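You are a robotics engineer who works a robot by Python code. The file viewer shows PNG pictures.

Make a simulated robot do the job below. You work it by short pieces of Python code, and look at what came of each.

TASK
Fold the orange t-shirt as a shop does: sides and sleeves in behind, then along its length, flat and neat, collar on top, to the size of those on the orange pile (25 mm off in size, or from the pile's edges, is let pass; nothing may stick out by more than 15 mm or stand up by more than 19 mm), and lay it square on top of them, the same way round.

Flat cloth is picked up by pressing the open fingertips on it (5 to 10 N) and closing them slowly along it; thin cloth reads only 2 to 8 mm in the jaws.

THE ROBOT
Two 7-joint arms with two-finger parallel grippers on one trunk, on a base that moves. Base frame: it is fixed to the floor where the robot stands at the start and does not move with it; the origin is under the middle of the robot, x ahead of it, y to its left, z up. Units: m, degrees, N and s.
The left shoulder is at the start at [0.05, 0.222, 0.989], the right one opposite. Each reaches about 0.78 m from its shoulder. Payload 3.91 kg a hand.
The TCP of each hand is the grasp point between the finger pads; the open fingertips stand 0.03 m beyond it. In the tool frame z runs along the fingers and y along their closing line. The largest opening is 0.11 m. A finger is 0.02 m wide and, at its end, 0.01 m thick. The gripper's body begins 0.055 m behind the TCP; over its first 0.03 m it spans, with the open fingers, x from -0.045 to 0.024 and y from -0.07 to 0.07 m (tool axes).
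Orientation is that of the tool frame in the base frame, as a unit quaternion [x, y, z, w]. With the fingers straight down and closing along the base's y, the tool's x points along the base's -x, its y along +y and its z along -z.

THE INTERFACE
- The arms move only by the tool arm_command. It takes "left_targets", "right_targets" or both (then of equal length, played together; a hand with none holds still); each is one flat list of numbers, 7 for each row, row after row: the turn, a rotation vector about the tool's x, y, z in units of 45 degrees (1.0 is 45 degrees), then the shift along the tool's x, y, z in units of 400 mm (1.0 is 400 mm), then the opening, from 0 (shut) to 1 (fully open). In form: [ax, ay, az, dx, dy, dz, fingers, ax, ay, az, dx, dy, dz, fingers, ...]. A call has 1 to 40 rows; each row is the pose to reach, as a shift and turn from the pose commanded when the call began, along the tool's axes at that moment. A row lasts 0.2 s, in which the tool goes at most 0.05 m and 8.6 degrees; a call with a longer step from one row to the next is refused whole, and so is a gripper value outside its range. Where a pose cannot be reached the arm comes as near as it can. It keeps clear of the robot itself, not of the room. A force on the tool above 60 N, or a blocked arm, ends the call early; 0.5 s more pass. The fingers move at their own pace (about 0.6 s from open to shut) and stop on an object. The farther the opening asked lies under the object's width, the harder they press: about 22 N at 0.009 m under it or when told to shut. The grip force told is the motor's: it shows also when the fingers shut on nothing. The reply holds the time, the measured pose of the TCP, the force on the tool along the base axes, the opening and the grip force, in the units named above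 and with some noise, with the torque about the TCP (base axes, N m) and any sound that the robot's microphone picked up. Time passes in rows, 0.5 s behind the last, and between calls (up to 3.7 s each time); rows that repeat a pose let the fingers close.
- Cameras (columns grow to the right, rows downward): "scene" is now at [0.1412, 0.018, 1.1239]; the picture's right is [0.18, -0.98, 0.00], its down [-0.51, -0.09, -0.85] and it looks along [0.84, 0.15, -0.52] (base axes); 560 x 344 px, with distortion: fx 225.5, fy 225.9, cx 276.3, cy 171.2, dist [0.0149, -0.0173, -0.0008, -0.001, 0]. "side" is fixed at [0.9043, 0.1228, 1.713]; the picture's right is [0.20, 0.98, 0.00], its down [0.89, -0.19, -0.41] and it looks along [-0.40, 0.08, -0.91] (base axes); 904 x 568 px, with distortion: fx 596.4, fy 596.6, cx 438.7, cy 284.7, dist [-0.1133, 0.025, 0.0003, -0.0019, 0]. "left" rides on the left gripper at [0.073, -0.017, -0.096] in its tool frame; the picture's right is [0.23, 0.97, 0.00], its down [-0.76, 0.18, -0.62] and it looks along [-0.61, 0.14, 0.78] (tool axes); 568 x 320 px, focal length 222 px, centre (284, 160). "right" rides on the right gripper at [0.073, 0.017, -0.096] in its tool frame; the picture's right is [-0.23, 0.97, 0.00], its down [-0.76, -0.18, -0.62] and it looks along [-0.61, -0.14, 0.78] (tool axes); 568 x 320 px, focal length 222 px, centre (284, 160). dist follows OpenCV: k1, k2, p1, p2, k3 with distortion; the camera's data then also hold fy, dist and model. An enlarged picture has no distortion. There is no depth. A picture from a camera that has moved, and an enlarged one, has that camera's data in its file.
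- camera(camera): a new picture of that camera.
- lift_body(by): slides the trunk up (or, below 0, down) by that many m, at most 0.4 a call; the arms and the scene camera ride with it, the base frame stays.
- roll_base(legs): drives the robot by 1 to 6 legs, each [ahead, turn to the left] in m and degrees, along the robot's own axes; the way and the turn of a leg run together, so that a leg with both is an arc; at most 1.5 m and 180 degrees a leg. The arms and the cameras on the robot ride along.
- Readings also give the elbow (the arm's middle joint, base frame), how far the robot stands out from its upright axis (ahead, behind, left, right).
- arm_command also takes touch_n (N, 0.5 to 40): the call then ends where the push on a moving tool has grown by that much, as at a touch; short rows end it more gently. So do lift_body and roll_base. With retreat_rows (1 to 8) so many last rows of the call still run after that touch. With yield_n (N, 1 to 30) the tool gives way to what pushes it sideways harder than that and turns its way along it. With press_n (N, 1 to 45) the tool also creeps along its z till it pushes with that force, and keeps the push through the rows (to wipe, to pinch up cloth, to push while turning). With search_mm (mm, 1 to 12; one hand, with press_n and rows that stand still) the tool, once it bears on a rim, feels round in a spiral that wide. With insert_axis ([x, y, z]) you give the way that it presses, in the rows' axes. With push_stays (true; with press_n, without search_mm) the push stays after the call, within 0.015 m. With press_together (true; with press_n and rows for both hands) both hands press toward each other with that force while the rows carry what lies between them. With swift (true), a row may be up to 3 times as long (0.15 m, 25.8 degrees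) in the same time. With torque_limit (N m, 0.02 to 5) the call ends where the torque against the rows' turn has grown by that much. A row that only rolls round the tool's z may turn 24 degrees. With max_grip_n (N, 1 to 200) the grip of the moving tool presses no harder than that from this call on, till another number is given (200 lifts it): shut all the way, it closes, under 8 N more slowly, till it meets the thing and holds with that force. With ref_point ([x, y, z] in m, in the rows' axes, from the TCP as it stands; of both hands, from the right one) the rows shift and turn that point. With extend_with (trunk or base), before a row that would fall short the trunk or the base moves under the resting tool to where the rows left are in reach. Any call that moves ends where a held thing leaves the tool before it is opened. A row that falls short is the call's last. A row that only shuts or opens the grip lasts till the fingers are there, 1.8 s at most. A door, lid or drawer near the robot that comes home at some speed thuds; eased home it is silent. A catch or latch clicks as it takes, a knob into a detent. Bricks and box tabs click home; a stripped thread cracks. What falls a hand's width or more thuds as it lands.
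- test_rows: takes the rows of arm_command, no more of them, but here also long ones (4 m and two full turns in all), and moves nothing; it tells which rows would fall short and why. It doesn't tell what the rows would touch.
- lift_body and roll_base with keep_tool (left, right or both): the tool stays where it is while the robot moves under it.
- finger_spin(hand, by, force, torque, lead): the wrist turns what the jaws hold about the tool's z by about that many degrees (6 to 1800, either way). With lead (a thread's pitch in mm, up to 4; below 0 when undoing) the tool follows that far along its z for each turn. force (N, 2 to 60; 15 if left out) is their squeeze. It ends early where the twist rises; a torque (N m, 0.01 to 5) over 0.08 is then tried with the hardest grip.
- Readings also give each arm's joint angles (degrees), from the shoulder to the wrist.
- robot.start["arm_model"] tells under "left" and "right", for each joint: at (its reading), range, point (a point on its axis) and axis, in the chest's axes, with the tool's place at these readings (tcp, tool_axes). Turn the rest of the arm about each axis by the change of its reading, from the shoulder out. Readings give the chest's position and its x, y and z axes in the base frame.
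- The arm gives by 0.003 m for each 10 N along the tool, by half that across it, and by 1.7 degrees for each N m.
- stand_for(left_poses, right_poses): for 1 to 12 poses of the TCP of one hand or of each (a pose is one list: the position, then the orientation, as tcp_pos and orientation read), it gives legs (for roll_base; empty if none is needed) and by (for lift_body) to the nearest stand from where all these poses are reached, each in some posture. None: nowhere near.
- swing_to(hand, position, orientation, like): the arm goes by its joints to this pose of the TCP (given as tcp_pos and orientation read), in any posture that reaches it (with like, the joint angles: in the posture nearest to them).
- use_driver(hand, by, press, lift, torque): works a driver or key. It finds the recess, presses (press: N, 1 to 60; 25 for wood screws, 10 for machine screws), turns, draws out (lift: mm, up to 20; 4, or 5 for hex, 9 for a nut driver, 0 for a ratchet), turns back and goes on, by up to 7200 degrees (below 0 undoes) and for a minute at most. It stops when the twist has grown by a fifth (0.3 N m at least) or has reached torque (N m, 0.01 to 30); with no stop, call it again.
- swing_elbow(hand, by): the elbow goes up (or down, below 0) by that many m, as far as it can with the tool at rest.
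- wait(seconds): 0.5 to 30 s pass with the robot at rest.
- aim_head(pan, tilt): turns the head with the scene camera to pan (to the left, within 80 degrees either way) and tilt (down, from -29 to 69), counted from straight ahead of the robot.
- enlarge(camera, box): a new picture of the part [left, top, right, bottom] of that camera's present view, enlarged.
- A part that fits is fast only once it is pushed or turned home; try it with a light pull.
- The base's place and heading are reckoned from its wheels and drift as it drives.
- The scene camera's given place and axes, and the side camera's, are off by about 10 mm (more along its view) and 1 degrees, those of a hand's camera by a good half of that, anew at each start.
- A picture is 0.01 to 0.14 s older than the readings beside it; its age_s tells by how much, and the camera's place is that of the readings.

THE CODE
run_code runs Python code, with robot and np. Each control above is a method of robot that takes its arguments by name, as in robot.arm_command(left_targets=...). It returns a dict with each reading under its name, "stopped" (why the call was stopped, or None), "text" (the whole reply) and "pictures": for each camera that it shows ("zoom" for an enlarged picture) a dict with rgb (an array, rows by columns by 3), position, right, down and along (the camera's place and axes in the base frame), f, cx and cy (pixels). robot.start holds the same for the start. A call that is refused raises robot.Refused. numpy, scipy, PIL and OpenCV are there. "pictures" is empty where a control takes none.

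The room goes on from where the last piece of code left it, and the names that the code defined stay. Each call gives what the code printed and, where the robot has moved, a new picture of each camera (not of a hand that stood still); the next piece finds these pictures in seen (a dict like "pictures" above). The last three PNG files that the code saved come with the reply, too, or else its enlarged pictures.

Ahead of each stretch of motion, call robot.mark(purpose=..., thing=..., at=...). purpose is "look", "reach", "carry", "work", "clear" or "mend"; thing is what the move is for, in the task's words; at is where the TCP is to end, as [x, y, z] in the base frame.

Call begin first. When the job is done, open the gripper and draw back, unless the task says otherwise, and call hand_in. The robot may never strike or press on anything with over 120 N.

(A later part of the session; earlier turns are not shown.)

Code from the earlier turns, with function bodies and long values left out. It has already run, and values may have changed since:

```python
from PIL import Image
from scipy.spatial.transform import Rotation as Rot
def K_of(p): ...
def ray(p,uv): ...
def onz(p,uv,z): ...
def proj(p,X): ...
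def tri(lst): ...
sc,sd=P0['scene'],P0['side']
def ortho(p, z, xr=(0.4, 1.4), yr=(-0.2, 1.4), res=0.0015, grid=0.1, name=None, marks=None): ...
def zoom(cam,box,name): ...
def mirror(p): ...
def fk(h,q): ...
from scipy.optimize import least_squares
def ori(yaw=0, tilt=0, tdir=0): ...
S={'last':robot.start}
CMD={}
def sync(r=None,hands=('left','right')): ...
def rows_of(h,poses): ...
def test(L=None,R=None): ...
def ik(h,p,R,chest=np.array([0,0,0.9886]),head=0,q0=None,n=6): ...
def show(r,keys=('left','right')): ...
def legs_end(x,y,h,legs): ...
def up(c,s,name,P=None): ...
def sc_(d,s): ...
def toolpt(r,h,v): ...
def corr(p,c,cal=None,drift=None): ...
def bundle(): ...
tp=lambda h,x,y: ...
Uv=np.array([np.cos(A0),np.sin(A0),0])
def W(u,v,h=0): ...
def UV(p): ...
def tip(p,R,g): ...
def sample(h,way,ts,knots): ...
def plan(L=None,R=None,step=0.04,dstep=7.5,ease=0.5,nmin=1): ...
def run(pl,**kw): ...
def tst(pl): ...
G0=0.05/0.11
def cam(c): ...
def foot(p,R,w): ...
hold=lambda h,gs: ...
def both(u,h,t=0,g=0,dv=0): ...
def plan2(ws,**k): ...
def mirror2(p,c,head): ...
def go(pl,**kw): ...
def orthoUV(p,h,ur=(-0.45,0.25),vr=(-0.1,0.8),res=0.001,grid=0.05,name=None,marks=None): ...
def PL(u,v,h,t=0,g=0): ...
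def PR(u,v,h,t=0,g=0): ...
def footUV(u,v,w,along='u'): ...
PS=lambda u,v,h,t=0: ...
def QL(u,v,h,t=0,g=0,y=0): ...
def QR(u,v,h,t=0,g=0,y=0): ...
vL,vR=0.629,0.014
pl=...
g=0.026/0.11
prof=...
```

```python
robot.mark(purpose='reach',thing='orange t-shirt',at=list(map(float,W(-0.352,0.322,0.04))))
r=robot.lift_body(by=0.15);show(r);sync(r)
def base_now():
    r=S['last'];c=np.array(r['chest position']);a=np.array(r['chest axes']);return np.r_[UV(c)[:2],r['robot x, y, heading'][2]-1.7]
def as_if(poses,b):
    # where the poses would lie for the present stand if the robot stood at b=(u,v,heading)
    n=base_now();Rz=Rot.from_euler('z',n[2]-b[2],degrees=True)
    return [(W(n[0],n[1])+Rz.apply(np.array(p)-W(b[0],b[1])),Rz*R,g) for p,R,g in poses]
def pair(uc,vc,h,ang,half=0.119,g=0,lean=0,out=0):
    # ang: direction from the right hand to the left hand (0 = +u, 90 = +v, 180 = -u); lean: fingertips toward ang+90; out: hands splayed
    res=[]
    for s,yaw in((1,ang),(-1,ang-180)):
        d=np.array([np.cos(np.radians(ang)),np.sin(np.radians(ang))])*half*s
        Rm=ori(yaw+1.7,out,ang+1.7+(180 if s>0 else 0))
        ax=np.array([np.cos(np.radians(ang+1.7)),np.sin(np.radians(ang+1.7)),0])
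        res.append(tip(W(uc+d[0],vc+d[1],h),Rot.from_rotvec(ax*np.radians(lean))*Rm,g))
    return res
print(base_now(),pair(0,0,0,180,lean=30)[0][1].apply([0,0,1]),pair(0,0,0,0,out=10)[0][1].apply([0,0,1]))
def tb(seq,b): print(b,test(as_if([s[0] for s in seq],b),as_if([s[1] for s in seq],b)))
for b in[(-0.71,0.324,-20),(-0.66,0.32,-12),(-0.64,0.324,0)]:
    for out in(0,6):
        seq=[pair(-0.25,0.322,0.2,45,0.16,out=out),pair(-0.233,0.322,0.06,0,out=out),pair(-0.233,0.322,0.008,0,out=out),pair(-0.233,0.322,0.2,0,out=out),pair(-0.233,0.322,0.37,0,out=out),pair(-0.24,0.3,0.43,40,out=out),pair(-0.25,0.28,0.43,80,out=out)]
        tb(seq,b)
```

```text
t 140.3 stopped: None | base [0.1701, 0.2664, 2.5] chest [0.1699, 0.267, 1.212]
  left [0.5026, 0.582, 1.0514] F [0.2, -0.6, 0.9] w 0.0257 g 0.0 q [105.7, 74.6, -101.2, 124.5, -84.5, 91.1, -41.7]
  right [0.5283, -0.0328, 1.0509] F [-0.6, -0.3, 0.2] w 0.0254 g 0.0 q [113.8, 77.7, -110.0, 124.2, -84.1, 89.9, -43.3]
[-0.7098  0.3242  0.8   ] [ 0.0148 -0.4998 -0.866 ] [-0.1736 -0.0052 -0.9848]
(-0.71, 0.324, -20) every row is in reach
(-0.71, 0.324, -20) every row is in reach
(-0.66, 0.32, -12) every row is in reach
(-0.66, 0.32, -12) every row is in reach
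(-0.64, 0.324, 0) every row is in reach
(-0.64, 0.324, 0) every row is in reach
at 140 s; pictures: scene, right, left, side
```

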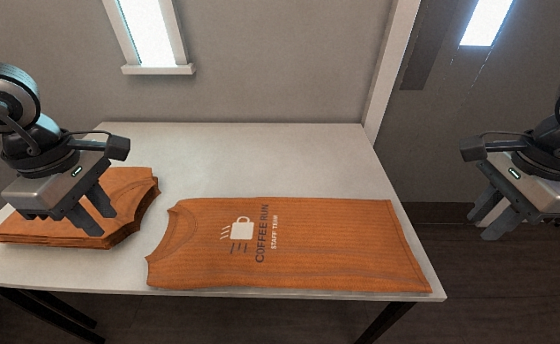

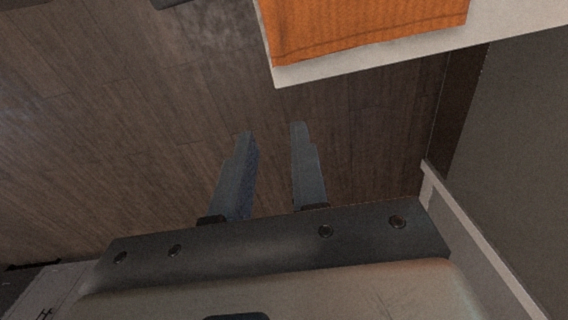

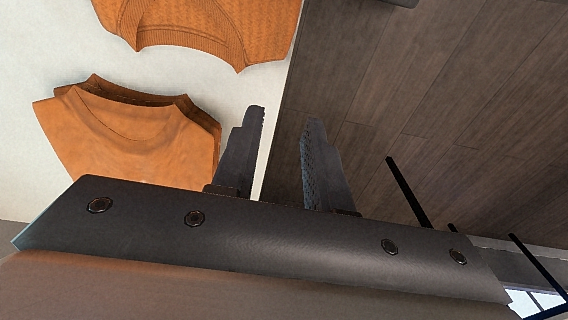

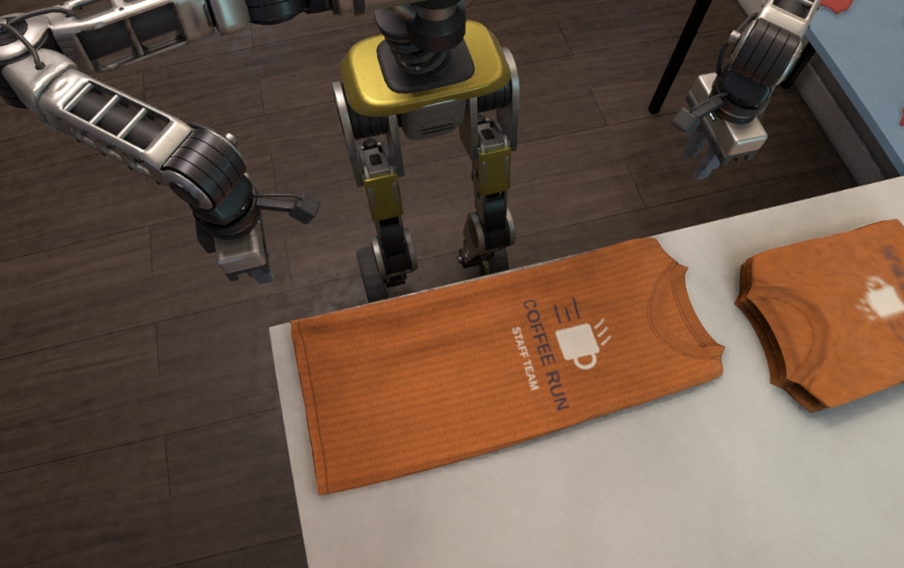

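```python
zs=corr(zoom('side',[180,160,340,290],'z1.png'),'side');zc2=corr(zoom('scene',[440,105,560,200],'z2.png'),'scene')
for half in(0.11,0.10,0.09,0.07): print(half,end=' ');tb([pair(-0.25,0.322,0.2,45,0.16),pair(-0.233,0.322,0.06,0,half)],(-0.66,0.32,-12))
for b in[(-0.55,0.87,28),(-0.57,0.85,35),(-0.58,0.88,25),(-0.56,0.82,40),(-0.60,0.9,30)]:
    for l0,l1 in((30,0),(20,15)):
        pre=[(W(b[0],b[1])[:2],)]
        hd=np.radians(b[2]);c=np.array(b[:2])+0.42*np.array([np.cos(hd),np.sin(hd)])
        seq=[pair(c[0],c[1],0.43,90+b[2]),pair(-0.144,0.86,0.43,165,lean=l0/2),pair(-0.144,0.73,0.42,180,lean=l0),pair(-0.144,0.9,0.25,180,lean=(l0+l1)/2),pair(-0.144,1.085,0.07,180,lean=l1)]
        print(l0,l1,end=' ');tb(seq,b)
```

```text
0.11 (-0.66, 0.32, -12) every row is in reach
0.1 (-0.66, 0.32, -12) every row is in reach
0.09 (-0.66, 0.32, -12) every row is in reach
0.07 (-0.66, 0.32, -12) every row is in reach
30 0 (-0.55, 0.87, 28) every row is in reach
20 15 (-0.55, 0.87, 28) left hand would fall short: row 3 (row 3: the arm would meet the robot's body; short by 0.013 m and 2.0 degrees; another posture of the arm reaches the last pose; with extend_with the robot looks for a place from which the rows are in reach)
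right hand would fall short: row 5 (row 5: the arm is stretched; short by 0.021 m and 0.0 degrees; the last pose is in reach with the trunk moved by -0.1 m; with extend_with the robot looks for a place from which the rows are in reach)
30 0 (-0.57, 0.85, 35) every row is in reach
20 15 (-0.57, 0.85, 35) left hand would fall short: row 3 (row 3: the arm would meet the robot's body; short by 0.049 m and 6.0 degrees; another posture of the arm reaches the last pose; with extend_with the robot looks for a place from which the rows are in reach)
right hand would fall short: row 5 (row 5: the arm is stretched; short by 0.022 m and 0.0 degrees; the last pose is in reach with the trunk moved by -0.1 m; with extend_with the robot looks for a place from which the rows are in reach)
30 0 (-0.58, 0.88, 25) every row is in reach
20 15 (-0.58, 0.88, 25) left hand would fall short: row 3 (row 3: the arm would meet the robot's body; short by 0.028 m and 3.0 degrees; another posture of the arm reaches the last pose; with extend_with the robot looks for a place from which the rows are in reach)
right hand would fall short: row 5 (row 5: the arm is stretched; short by 0.06 m and 0.0 degrees; no clear posture reaches the last pose from here; it does with the base 0.1 m ahead and 0.0 to the left; it does with the tool turned by [12.0, -27.0, 5.0] degrees about the base axes; with extend_with the robot looks for a place from which the rows are in reach)
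30 0 (-0.56, 0.82, 40) every row is in reach
20 15 (-0.56, 0.82, 40) left hand would fall short: row 3 (row 3: the arm would meet the robot's body; short by 0.035 m and 4.0 degrees; another posture of the arm reaches the last pose; with extend_with the robot looks for a place from which the rows are in reach)
right hand would fall short: row 5 (row 5: the arm is stretched; short by 0.017 m and 0.0 degrees; the last pose is in reach with the trunk moved by -0.05 m; with extend_with the robot looks for a place from which the rows are in reach)
30 0 (-0.6, 0.9, 30) left hand would fall short: row 3, 4 (row 3: the arm would meet the robot's body; short by 0.067 m and 9.0 degrees; another posture of the arm reaches the last pose; with extend_with the robot looks for a place from which the rows are in reach)
20 15 (-0.6, 0.9, 30) left hand would fall short: row 3, 4 (row 3: the arm would meet the robot's body; short by 0.11 m and 13.0 degrees; another posture of the arm reaches the last pose; with extend_with the robot looks for a place from which the rows are in reach)
right hand would fall short: row 5 (row 5: joint 4 at its end (1 is at the shoulder); short by 0.029 m and 0.0 degrees; the last pose is in reach with the trunk moved by -0.1 m; with extend_with the robot looks for a place from which the rows are in reach)
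at 140 s; pictures: scene, side, z1.png, z2.png
```

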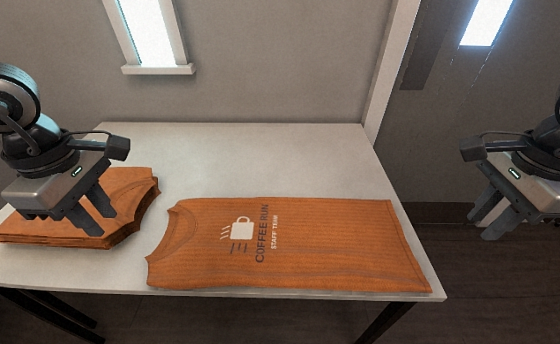

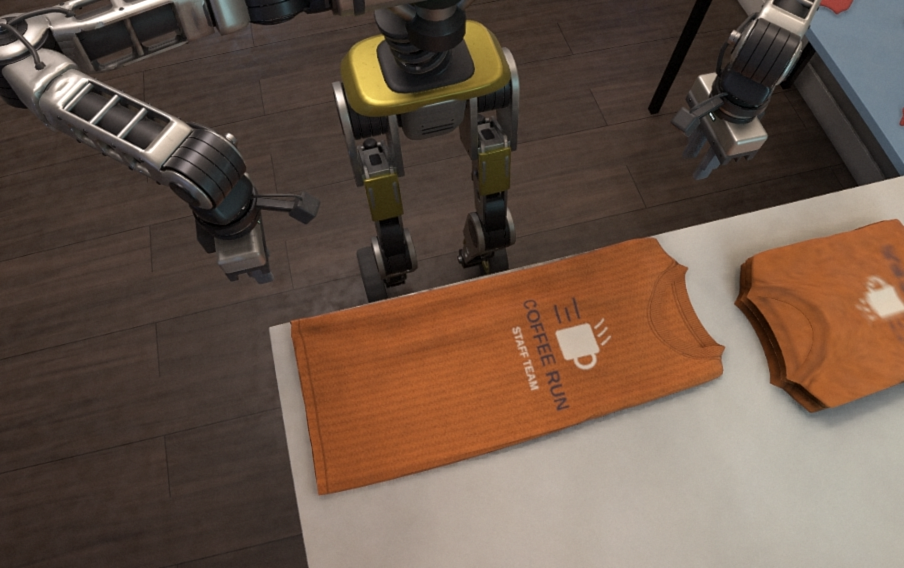

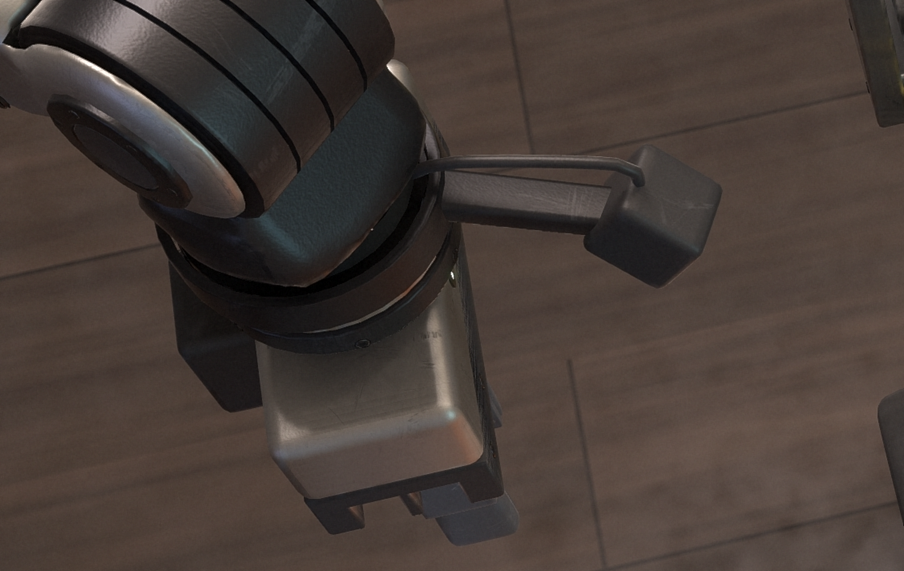

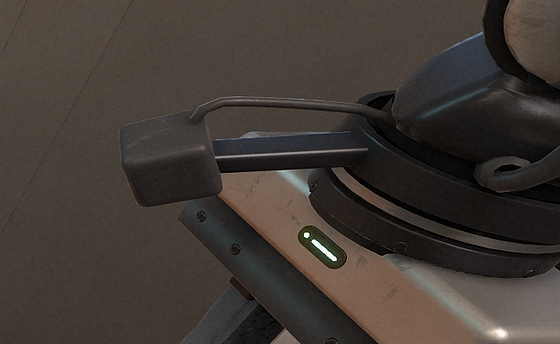

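```python
p,Rm,_=CMD['right']
for k,(a,b) in {'cable':((640,181),(196,115)),'outer':((721,187),(121,127)),'outer2':((690,255),(135,200))}.items():
    Xp,e=tri([(zs,a),(zc2,b)]);print(k,Rm.inv().apply(Xp-p),e)
for uv in[(721,187),(657,288),(650,146),(586,240)]:
    print(uv,Rm.inv().apply(onz(zs,[uv],p[2]+0.108)[0]-p))
```

```text
cable [ 0.0823  0.0196 -0.1291] [np.float64(0.0005), np.float64(0.0005)]
outer [ 0.1014  0.0224 -0.1223] [np.float64(0.0004), np.float64(0.0004)]
outer2 [ 0.0859  0.0187 -0.0921] [np.float64(0.0021), np.float64(0.0021)]
(721, 187) [ 0.0999  0.0126 -0.108 ]
(657, 288) [ 0.0796  0.0375 -0.1079]
(650, 146) [ 0.0845 -0.0039 -0.108 ]
(586, 240) [ 0.0646  0.0195 -0.1079]
at 140 s; pictures: none, as the robot has not moved
```

```python
r=robot.roll_base(legs=[[0.07,-5]]);show(r);sync(r);print(base_now())
UC,VC=-0.2325,0.322
def planp(seq,**k): return plan(L=[s[0] for s in seq],R=[s[1] for s in seq],**k)
def gap(pl):
    m=9
    pts=np.array([[0.085,0,-0.112],[0.04,0,-0.112],[0,0,-0.19],[0,0,-0.11],[0,0.05,-0.075],[0,-0.05,-0.075]]);rad=np.array([0.021,0.012,0.05,0.045,0.03,0.03])
    for a,b in zip(pl['left'],pl['right']):
        A=a[0]+a[1].apply(pts+[[0,-0.019,0]]*np.array([[1],[0.5],[0],[0],[0],[0]]));B=b[0]+b[1].apply(pts+[[0,0.019,0]]*np.array([[1],[0.5],[0],[0],[0],[0]]))
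        m=min(m,(np.linalg.norm(A[:,None]-B[None],axis=2)-rad[:,None]-rad[None]).min())
    return m
pl=planp([pair(-0.26,0.322,0.17,45,0.19,g=G0,out=2),pair(UC,VC,0.05,0,0.119,g=G0,out=4)],step=0.04);print(len(pl['left']),gap(pl))
r=go(pl)
orthoUV(cam('left'),0.008,ur=(-0.25,-0.05),vr=(0.2,0.45),res=0.0004,grid=0.02,name='o1.png',marks=footUV(UC+0.119,VC,0.05,'v'))
orthoUV(cam('right'),0.008,ur=(-0.42,-0.22),vr=(0.2,0.45),res=0.0004,grid=0.02,name='o2.png',marks=footUV(UC-0.119,VC,0.05,'v'));
```

```text
t 141.6 stopped: None | base [0.2428, 0.2674, -2.0] chest [0.2407, 0.2677, 1.2121]
  left [0.5991, 0.5529, 1.0518] F [-0.6, 0.3, 1.1] w 0.0257 g 0.1 q [105.7, 74.6, -101.1, 124.5, -84.5, 91.1, -41.7]
  right [0.5714, -0.0617, 1.0514] F [0.1, 1.0, -0.7] w 0.0254 g 0.1 q [113.9, 77.8, -109.8, 124.3, -84.0, 90.1, -43.3]
[-0.639   0.3228 -3.7   ]
14 0.04622494999916128
t 145.3 stopped: None | base [0.2432, 0.2674, -2.0] chest [0.2407, 0.2678, 1.2138]
  left [0.7682, 0.2829, 0.8569] F [-0.3, 0.0, -0.2] w 0.0498 g 0.0 q [76.7, 3.4, -103.1, 48.6, -87.9, 73.5, -130.2]
  right [0.5257, 0.2752, 0.857] F [-0.2, 0.1, 0.0] w 0.0505 g 0.0 q [76.7, 8.5, -112.1, 110.5, -115.7, 74.2, 105.3]
   ["left joints allow a turn about the tool's z of: [40.0, -300.0]", "right joints allow a turn about the tool's z of: [110.0, -290.0]"]
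at 145 s; pictures: scene, right, left, side, o1.png, o2.png
```

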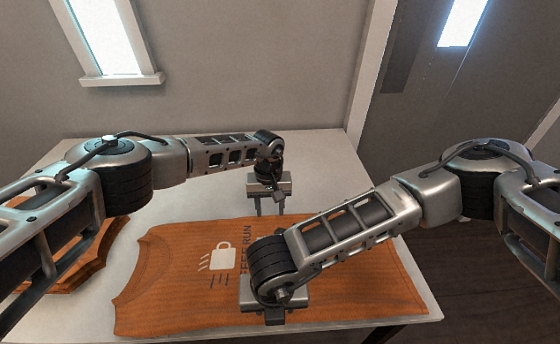

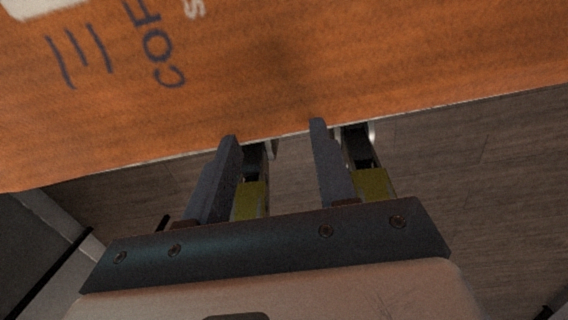

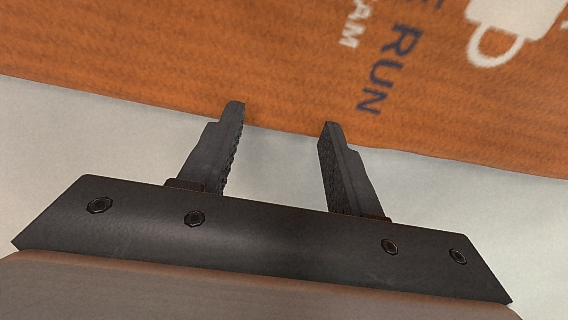

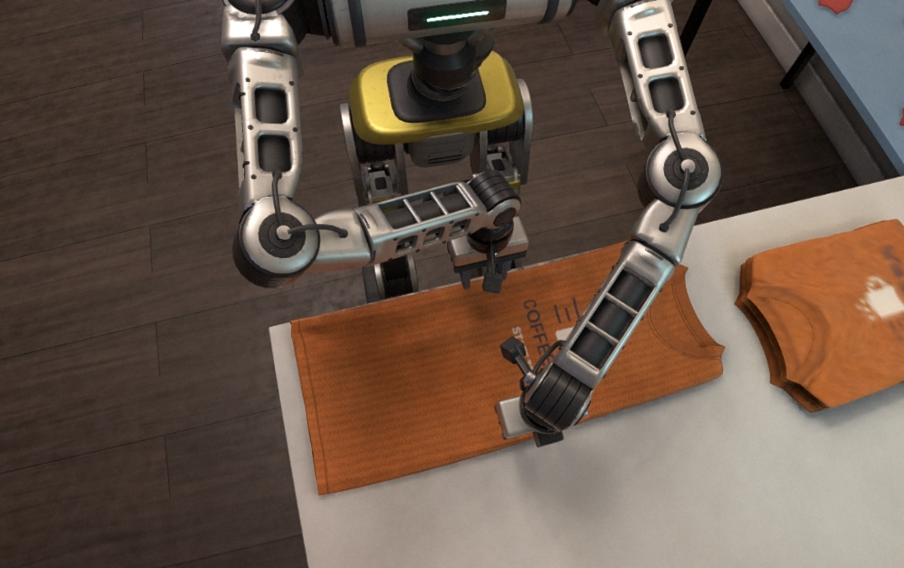

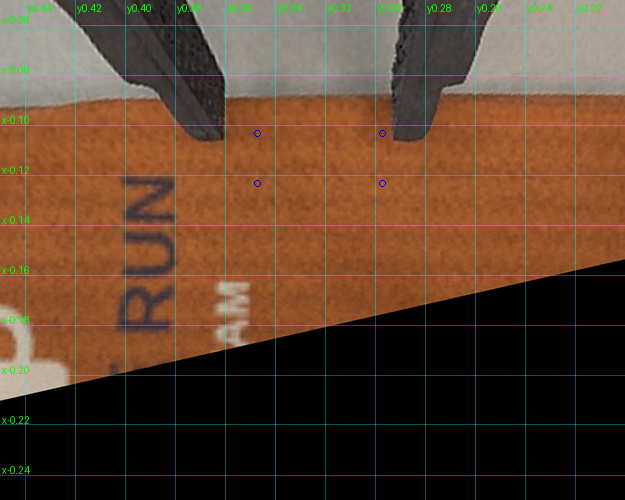

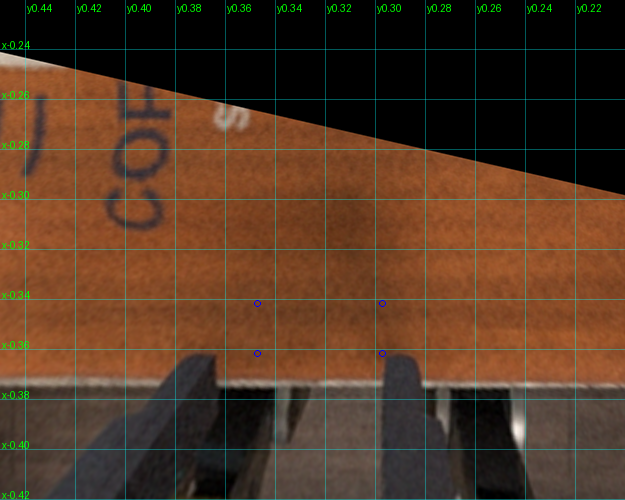

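```python
UC,VC,HF=-0.2305,0.327,0.118
G3=0.054/0.11
go(planp([pair(UC,VC,0.018,0,HF,g=G3,out=4)],step=0.02))
robot.mark(purpose='work',thing='orange t-shirt',at=list(map(float,W(UC-HF,VC,0.04))))
r=run({h:hold(h,[G3]*8) for h in('left','right')},press_n=8)
for h in('left','right'): print(UV(toolpt(r,h,[0,0,0.03])))
gs=list(np.array([0.047,0.040,0.033,0.026,0.019,0.010,0,0])/0.11)
r=run({h:hold(h,gs) for h in('left','right')},press_n=8)
zoom('left',[180,20,400,170],'z1.png');zoom('right',[160,20,380,170],'z2.png');zoom('side',[420,240,620,460],'z3.png');
```

```text
t 146.3 stopped: None | base [0.2432, 0.2674, -2.0] chest [0.2407, 0.2678, 1.2139]
  left [0.7692, 0.2877, 0.825] F [0.9, -1.3, 1.5] w 0.0538 g 0.0 q [73.0, 1.4, -103.7, 42.7, -88.5, 70.9, -133.5]
  right [0.5281, 0.2807, 0.8255] F [-1.0, 0.1, -0.5] w 0.0545 g 0.0 q [73.0, 6.8, -114.3, 105.4, -118.7, 71.6, 104.1]
   ["left joints allow a turn about the tool's z of: [30.0, -300.0]", "right joints allow a turn about the tool's z of: [110.0, -290.0]"]
t 148.3 stopped: None | base [0.2432, 0.2674, -2.0] chest [0.2399, 0.2677, 1.214]
  left [0.7685, 0.2874, 0.8145] F [-0.8, -0.3, 7.7] w 0.0538 g 0.0 q [71.7, 0.3, -103.9, 40.2, -88.7, 69.9, -134.6]
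  right [0.5285, 0.281, 0.8145] F [1.3, -1.0, 6.5] w 0.0541 g 0.0 q [71.7, 6.5, -115.1, 103.7, -120.0, 70.7, 103.7]
  synced left [-0.0004 -0.0002 -0.0104]
  synced right [-0.0004  0.0005 -0.0104]
   ["left joints allow a turn about the tool's z of: [30.0, -300.0]", "right joints allow a turn about the tool's z of: [110.0, -290.0]"]
[-0.1129  0.3269  0.0076]
[-0.3487  0.3275  0.0076]
t 150.4 stopped: None | base [0.2432, 0.2674, -2.0] chest [0.2397, 0.2678, 1.2139]
  left [0.7688, 0.2876, 0.8147] F [0.6, 0.3, 10.1] w 0.0079 g 12.0 q [71.7, 0.3, -103.8, 40.0, -88.7, 70.0, -135.1]
  right [0.5287, 0.2815, 0.8144] F [0.1, 0.1, 7.4] w 0.0073 g 15.2 q [71.6, 6.6, -115.0, 103.7, -120.1, 70.5, 103.5]
  synced left [0.0003 0.0002 0.0002]
  synced right [ 0.0002  0.0005 -0.0001]
   ["left joints allow a turn about the tool's z of: [30.0, -300.0]", "right joints allow a turn about the tool's z of: [110.0, -290.0]"]
at 150 s; pictures: scene, right, left, side, z1.png, z2.png, z3.png
```

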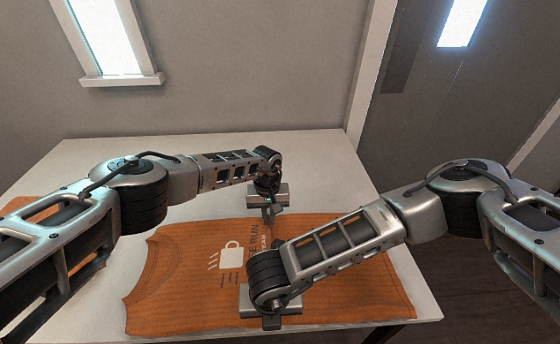

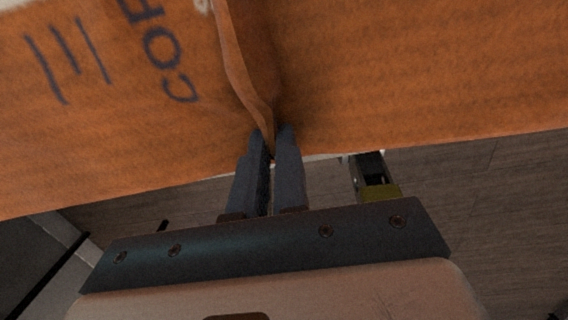

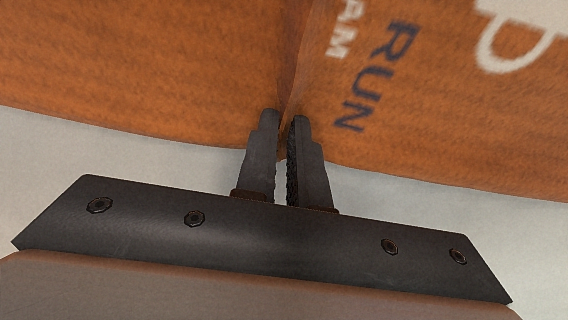

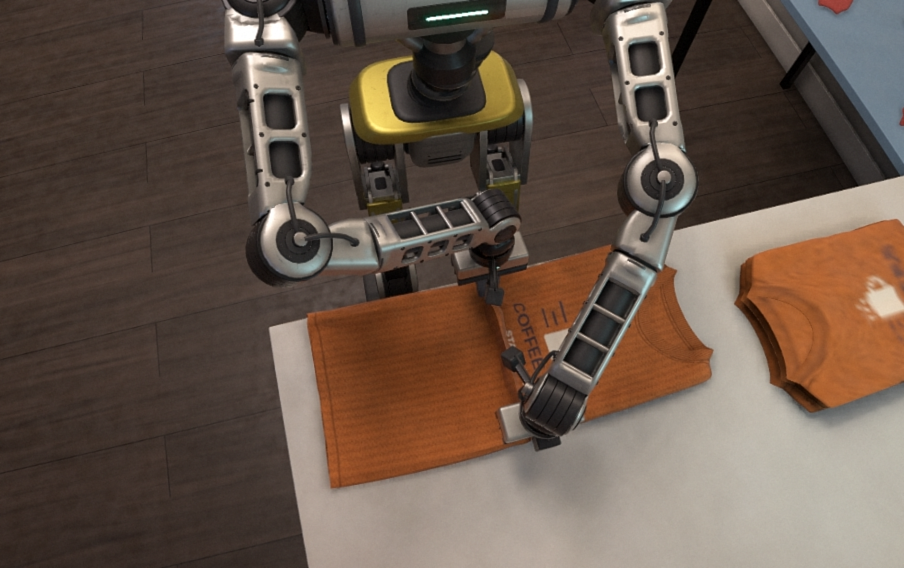

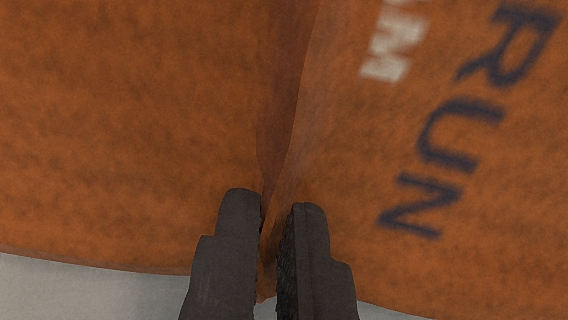

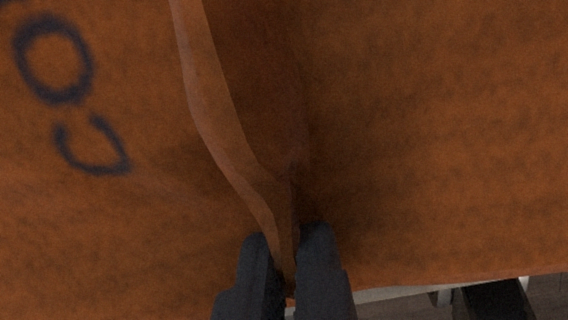

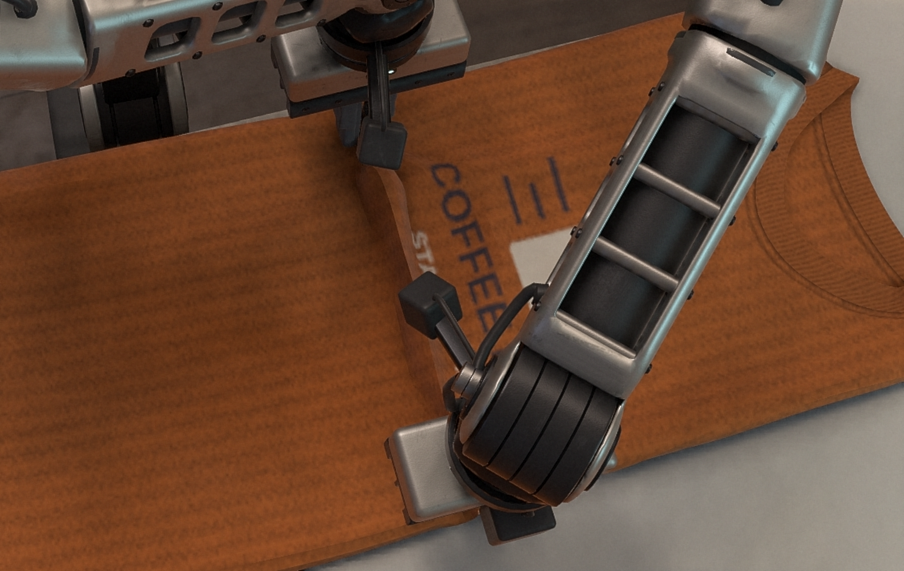

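```python
robot.mark(purpose='work',thing='orange t-shirt',at=list(map(float,W(UC-HF,VC,0.45))))
pl=planp([pair(UC+0.004,VC,0.19,0,HF+0.001,out=4)],step=0.016)
r=go(pl);sync()
zoom('scene',[150,190,400,344],'z1.png');
```

```text
t 154.1 stopped: None | base [0.2432, 0.2674, -2.0] chest [0.2407, 0.2678, 1.2115]
  left [0.7725, 0.2879, 0.9928] F [1.2, 1.2, 0.2] w 0.0076 g 12.2 q [90.5, 9.1, -97.3, 60.0, -82.7, 86.4, -125.9]
  right [0.5333, 0.2798, 0.9931] F [0.9, 0.7, -1.3] w 0.0073 g 14.8 q [90.0, 10.7, -95.8, 117.8, -96.3, 85.7, 103.7]
   ["left joints allow a turn about the tool's z of: [40.0, -300.0]", "right joints allow a turn about the tool's z of: [70.0, -270.0]"]
at 154 s; pictures: scene, right, left, side, z1.png
```

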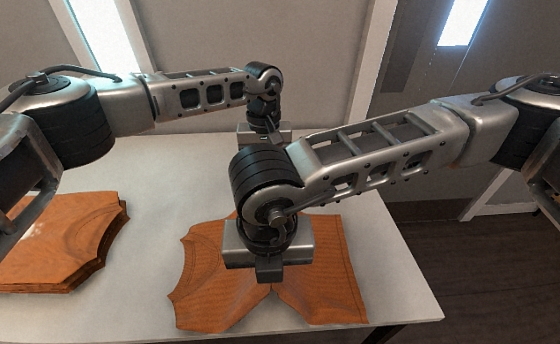

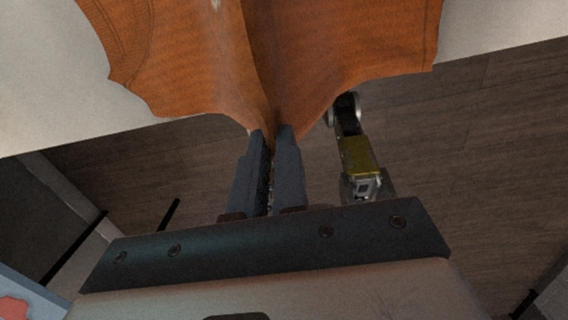

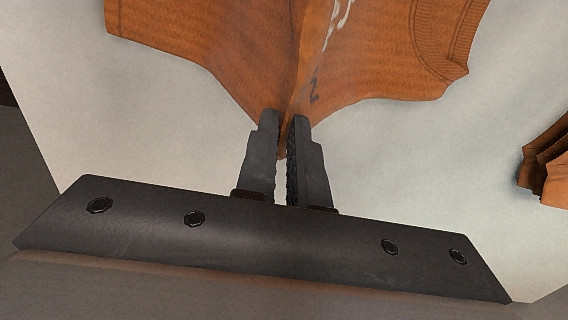

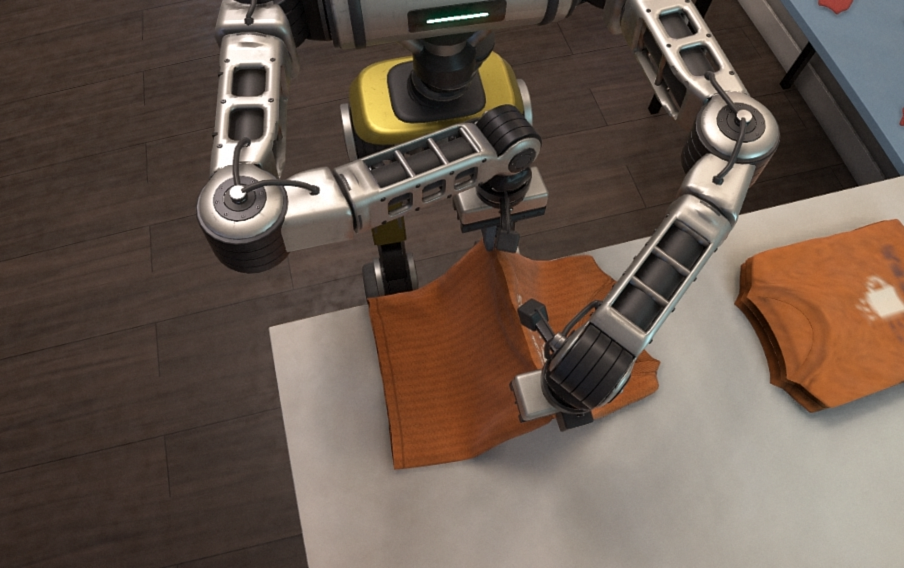

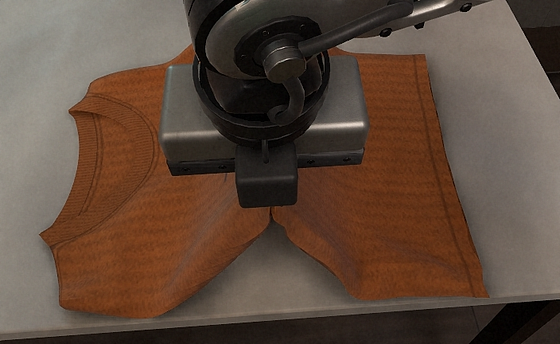

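```python
robot.mark(purpose='carry',thing='orange t-shirt',at=list(map(float,W(-0.026,1.085,0.10))))
HF2=0.119
pl=planp([pair(UC+0.004,VC,0.30,0,HF2,out=4),pair(UC+0.004,VC,0.385,0,HF2,out=4),pair(-0.228,0.322,0.42,25,HF2,out=4),pair(-0.23,0.31,0.43,55,HF2,out=4),pair(-0.23,0.30,0.43,88,HF2,out=4)],step=0.018,dstep=5.5,ease=0.3);print(len(pl['left']),gap(pl))
r=go(pl)
```

```text
28 0.042897776217372285
t 160.2 stopped: None | base [0.2432, 0.2674, -2.0] chest [0.2407, 0.2677, 1.2127]
  left [0.6505, 0.3781, 1.2368] F [1.3, -0.9, 0.4] w 0.0069 g 9.7 q [126.7, 35.3, -97.6, 95.9, -57.1, 97.0, -26.3]
  right [0.6487, 0.1363, 1.2376] F [-0.3, 1.1, -0.8] w 0.0066 g 13.6 q [117.1, 33.1, -85.2, 93.3, -63.6, 103.9, -26.2]
   ["left joints allow a turn about the tool's z of: [150.0, -220.0]", "right joints allow a turn about the tool's z of: [230.0, -150.0]"]
at 160 s; pictures: scene, right, left, side
```

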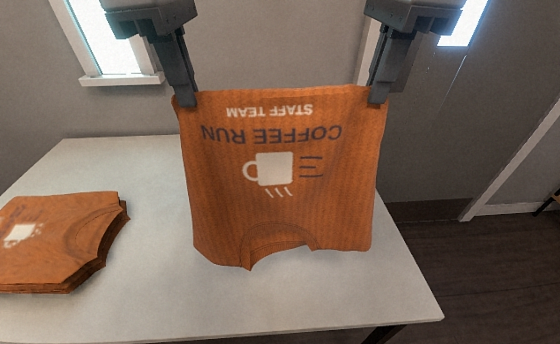

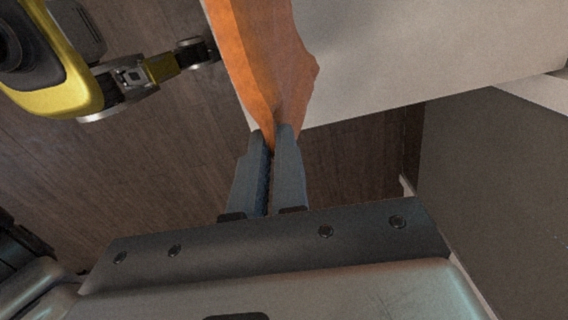

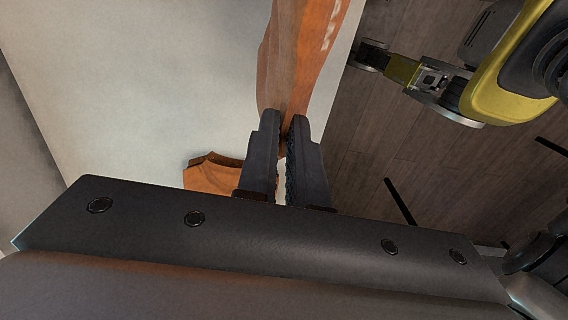

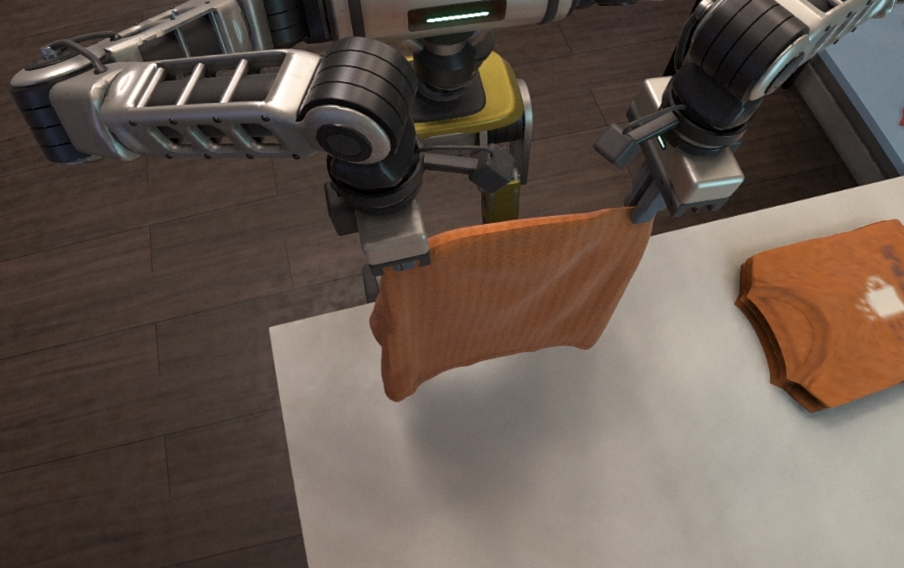

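```python
z=zoom('scene',[170,180,400,290],'z1.png');Image.fromarray(z['rgb']).resize((1120,688),Image.BICUBIC).save('z1.png')
zs=zoom('side',[350,200,670,420],'z2.png')
z=zoom('scene',[150,70,410,290],'z3.png');Image.fromarray(z['rgb']).resize((1120,688),Image.BICUBIC).save('z3.png')
c=cam('scene')
for uv in[(250,271),(310,250),(194,247),(372,250)]:
    v=ray(c,[uv])[0];o=c['position'];t=(-0.24-UV(o)[0])/(v@Uv);print(uv,UV(o+t*v))
```

```text
(250, 271) [-0.24    0.3831 -0.0255]
(310, 250) [-0.24    0.2337  0.0624]
(194, 247) [-0.24    0.4931  0.1071]
(372, 250) [-0.24    0.0797  0.0439]
at 162 s; pictures: z1.png, z2.png, z3.png
```

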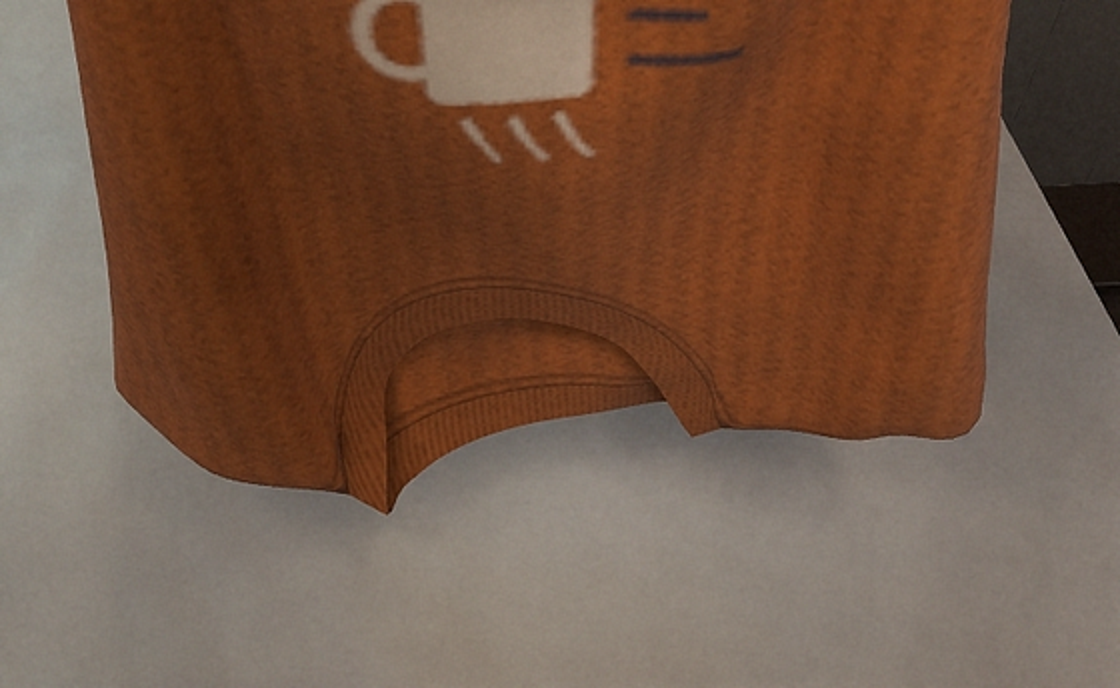

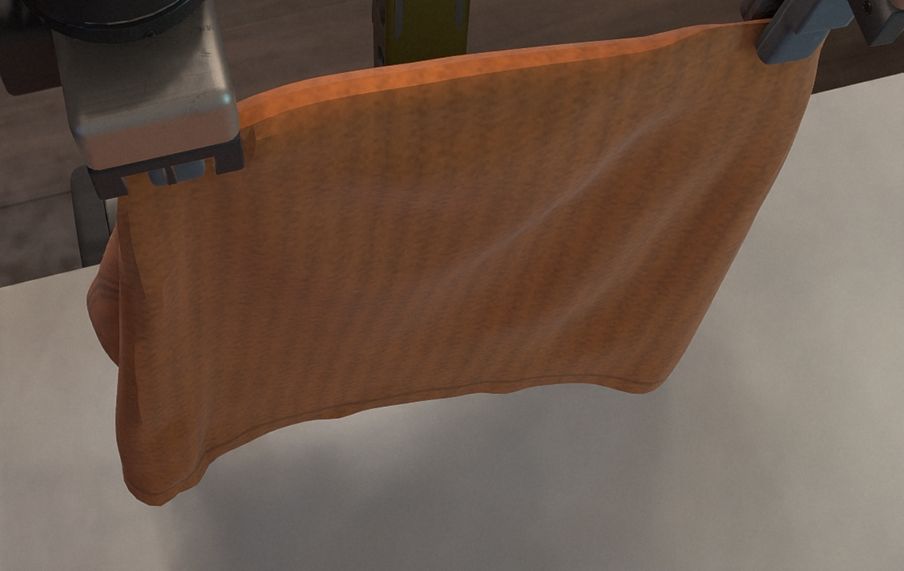

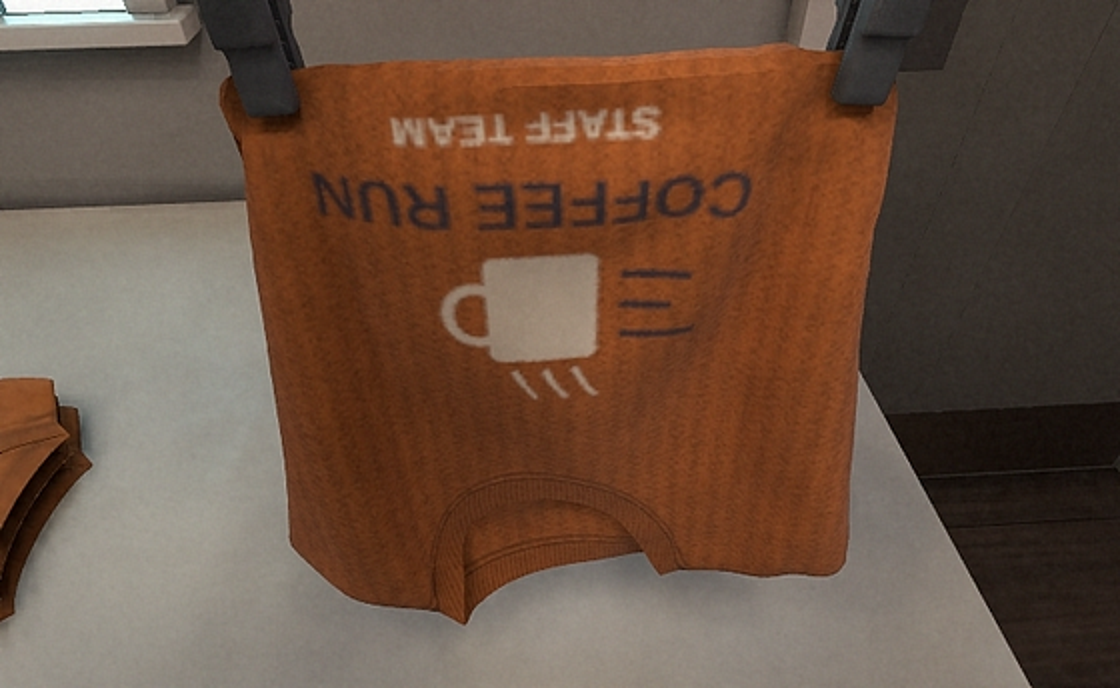

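```python
UP=-0.144
def layseq(b,l0):
    hd=np.radians(b[2]);c=np.array(b[:2])+0.42*np.array([np.cos(hd),np.sin(hd)])
    return [pair(c[0],c[1],0.43,90+b[2],out=4),pair(UP-0.01,0.86,0.43,160,lean=l0/2,out=4),pair(UP,0.69,0.41,180,lean=l0,out=4),pair(UP,0.69,0.36,180,lean=l0,out=4),pair(UP,0.80,0.32,180,lean=l0*0.7,out=4),pair(UP,0.93,0.22,180,lean=l0*0.35,out=4),pair(UP,1.085,0.075,180,lean=0,out=4),pair(UP,1.115,0.08,180,lean=-8,out=4)]
import re
for b in[(-0.55,0.85,28),(-0.57,0.83,30),(-0.56,0.80,35),(-0.58,0.84,22),(-0.55,0.82,25),(-0.54,0.78,35),(-0.56,0.86,20)]:
    for l0 in(35,45):
        seq=layseq(b,l0);t=test(as_if([s[0] for s in seq],b),as_if([s[1] for s in seq],b))
        print(b,l0,re.sub(r'degrees;[^\n]*','',t).replace('\n',' | '))
print(UV(onz(corr(sd,'side'),[(904,175)],0.75)[0]),UV(onz(corr(sd,'side'),[(775,0)],0.75)[0]))
zoom('right',[0,230,150,320],'z1.png');
```

```text
(-0.55, 0.85, 28) 35 every row is in reach
(-0.55, 0.85, 28) 45 every row is in reach
(-0.57, 0.83, 30) 35 right hand would fall short: row 7, 8 (row 7: the arm is stretched; short by 0.028 m and 2.0 
(-0.57, 0.83, 30) 45 right hand would fall short: row 7, 8 (row 7: the arm is stretched; short by 0.03 m and 2.0 
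(-0.56, 0.8, 35) 35 right hand would fall short: row 7, 8 (row 7: the arm is stretched; short by 0.019 m and 1.0 
(-0.56, 0.8, 35) 45 right hand would fall short: row 3, 7, 8 (row 3: joint 3, 6 at its end (1 is at the shoulder); short by 0.025 m and 6.0 
(-0.58, 0.84, 22) 35 right hand would fall short: row 7, 8 (row 7: joint 4 at its end (1 is at the shoulder); short by 0.097 m and 6.0 
(-0.58, 0.84, 22) 45 right hand would fall short: row 7, 8 (row 7: the arm is stretched; short by 0.107 m and 9.0 
(-0.55, 0.82, 25) 35 right hand would fall short: row 7, 8 (row 7: joint 4 at its end (1 is at the shoulder); short by 0.053 m and 3.0 
(-0.55, 0.82, 25) 45 right hand would fall short: row 7, 8 (row 7: the arm is stretched; short by 0.059 m and 4.0 
(-0.54, 0.78, 35) 35 right hand would fall short: row 7, 8 (row 7: the arm is stretched; short by 0.023 m and 1.0 
(-0.54, 0.78, 35) 45 right hand would fall short: row 3, 7, 8 (row 3: joint 3, 6 at its end (1 is at the shoulder); short by 0.013 m and 3.0 
(-0.56, 0.86, 20) 35 right hand would fall short: row 7, 8 (row 7: the arm is stretched; short by 0.051 m and 3.0 
(-0.56, 0.86, 20) 45 right hand would fall short: row 7, 8 (row 7: joint 4 at its end (1 is at the shoulder); short by 0.057 m and 4.0 
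[-0.3969  1.2589 -0.027 ] [-0.9228  1.2328 -0.027 ]
at 162 s; pictures: scene, side, z1.png
```

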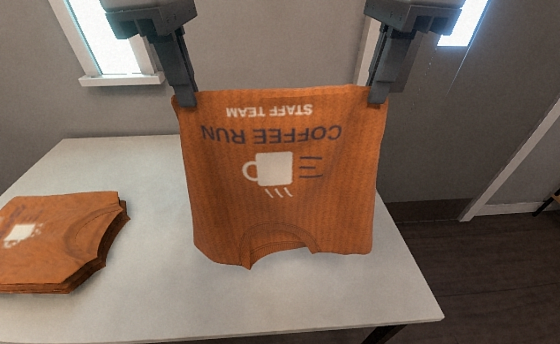

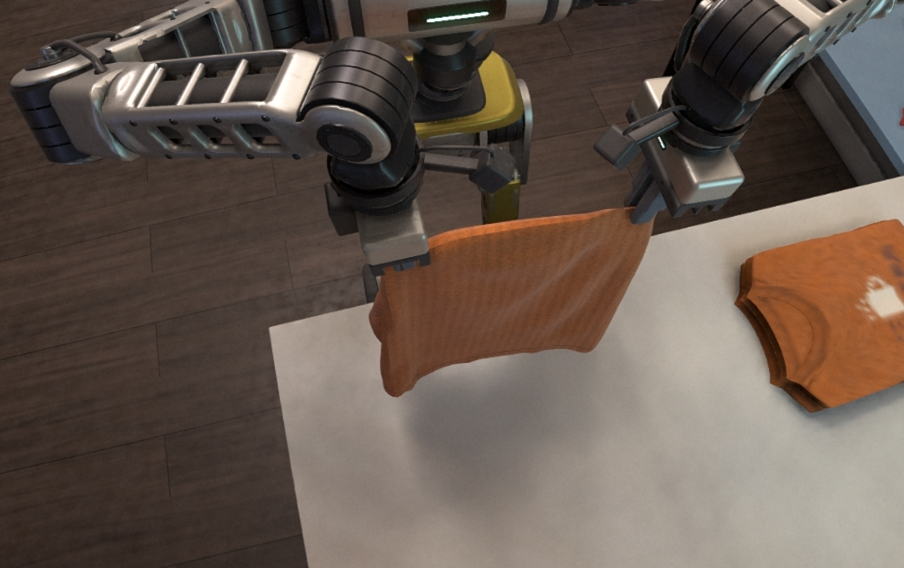

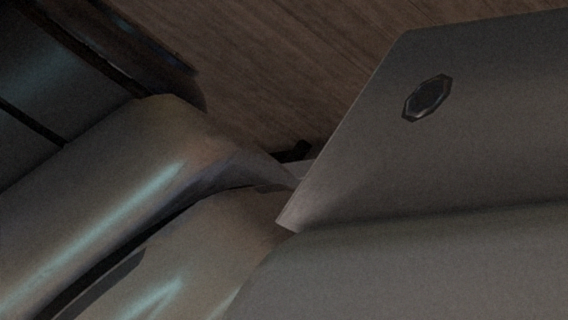

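```python
for b in[(-0.54,0.86,29),(-0.53,0.87,29),(-0.55,0.87,31),(-0.54,0.85,27)]:
    seq=layseq(b,38);print(b,re.sub(r'degrees;[^\n]*','',test(as_if([s[0] for s in seq],b),as_if([s[1] for s in seq],b))))
b0=base_now();tgt=np.array([-0.542,0.862,29])
s=least_squares(lambda v:(legs_end(*b0,[[0.03,v[0]],[v[1],0],[0.16,v[2]]])-tgt)*[100,100,1],[90,0.4,-58])
legs=[[0.03,float(s.x[0])],[float(s.x[1]),0],[0.16,float(s.x[2])]];print(legs,legs_end(*b0,legs[:1]),legs_end(*b0,legs[:2]))
r=robot.roll_base(legs=legs);show(r);sync(r);print(base_now(),r['stands out'])
```

```text
(-0.54, 0.86, 29) every row is in reach
(-0.53, 0.87, 29) left hand would fall short: row 4 (row 4: the arm would meet the other arm; short by 0.045 m and 0.0 
right hand would fall short: row 5 (row 5: the arm would meet the other arm; short by 0.104 m and 11.0 
(-0.55, 0.87, 31) right hand would fall short: row 3 (row 3: joint 3, 6 at its end (1 is at the shoulder); short by 0.008 m and 2.0 
(-0.54, 0.85, 27) every row is in reach
[[0.03, 93.69372805919143], [0.38945721147091017, 0], [0.16, -60.993728059191426]] [-0.6195  0.3411 89.9937] [-0.6194  0.7306 89.9937]
t 174.7 stopped: stopped in leg 3: the robot was blocked (the scanner: something stands in the base's way); the commanded pose is now the measured one | base [0.3135, 0.7844, 43.9] chest [0.3133, 0.7835, 1.2127]
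  left [0.5183, 1.1555, 1.2367] F [1.4, 0.0, 1.4] w 0.0059 g 8.8 q [126.5, 35.3, -97.4, 95.8, -57.2, 97.1, -26.4]
  right [0.6911, 0.9853, 1.2372] F [-1.0, -0.1, -0.7] w 0.0066 g 13.0 q [117.1, 33.2, -85.1, 93.5, -63.8, 103.9, -26.0]
[-0.5511  0.8362 42.2   ] [0.47, 0.29, 0.44, 0.43]
at 175 s; pictures: scene, right, left, side
```

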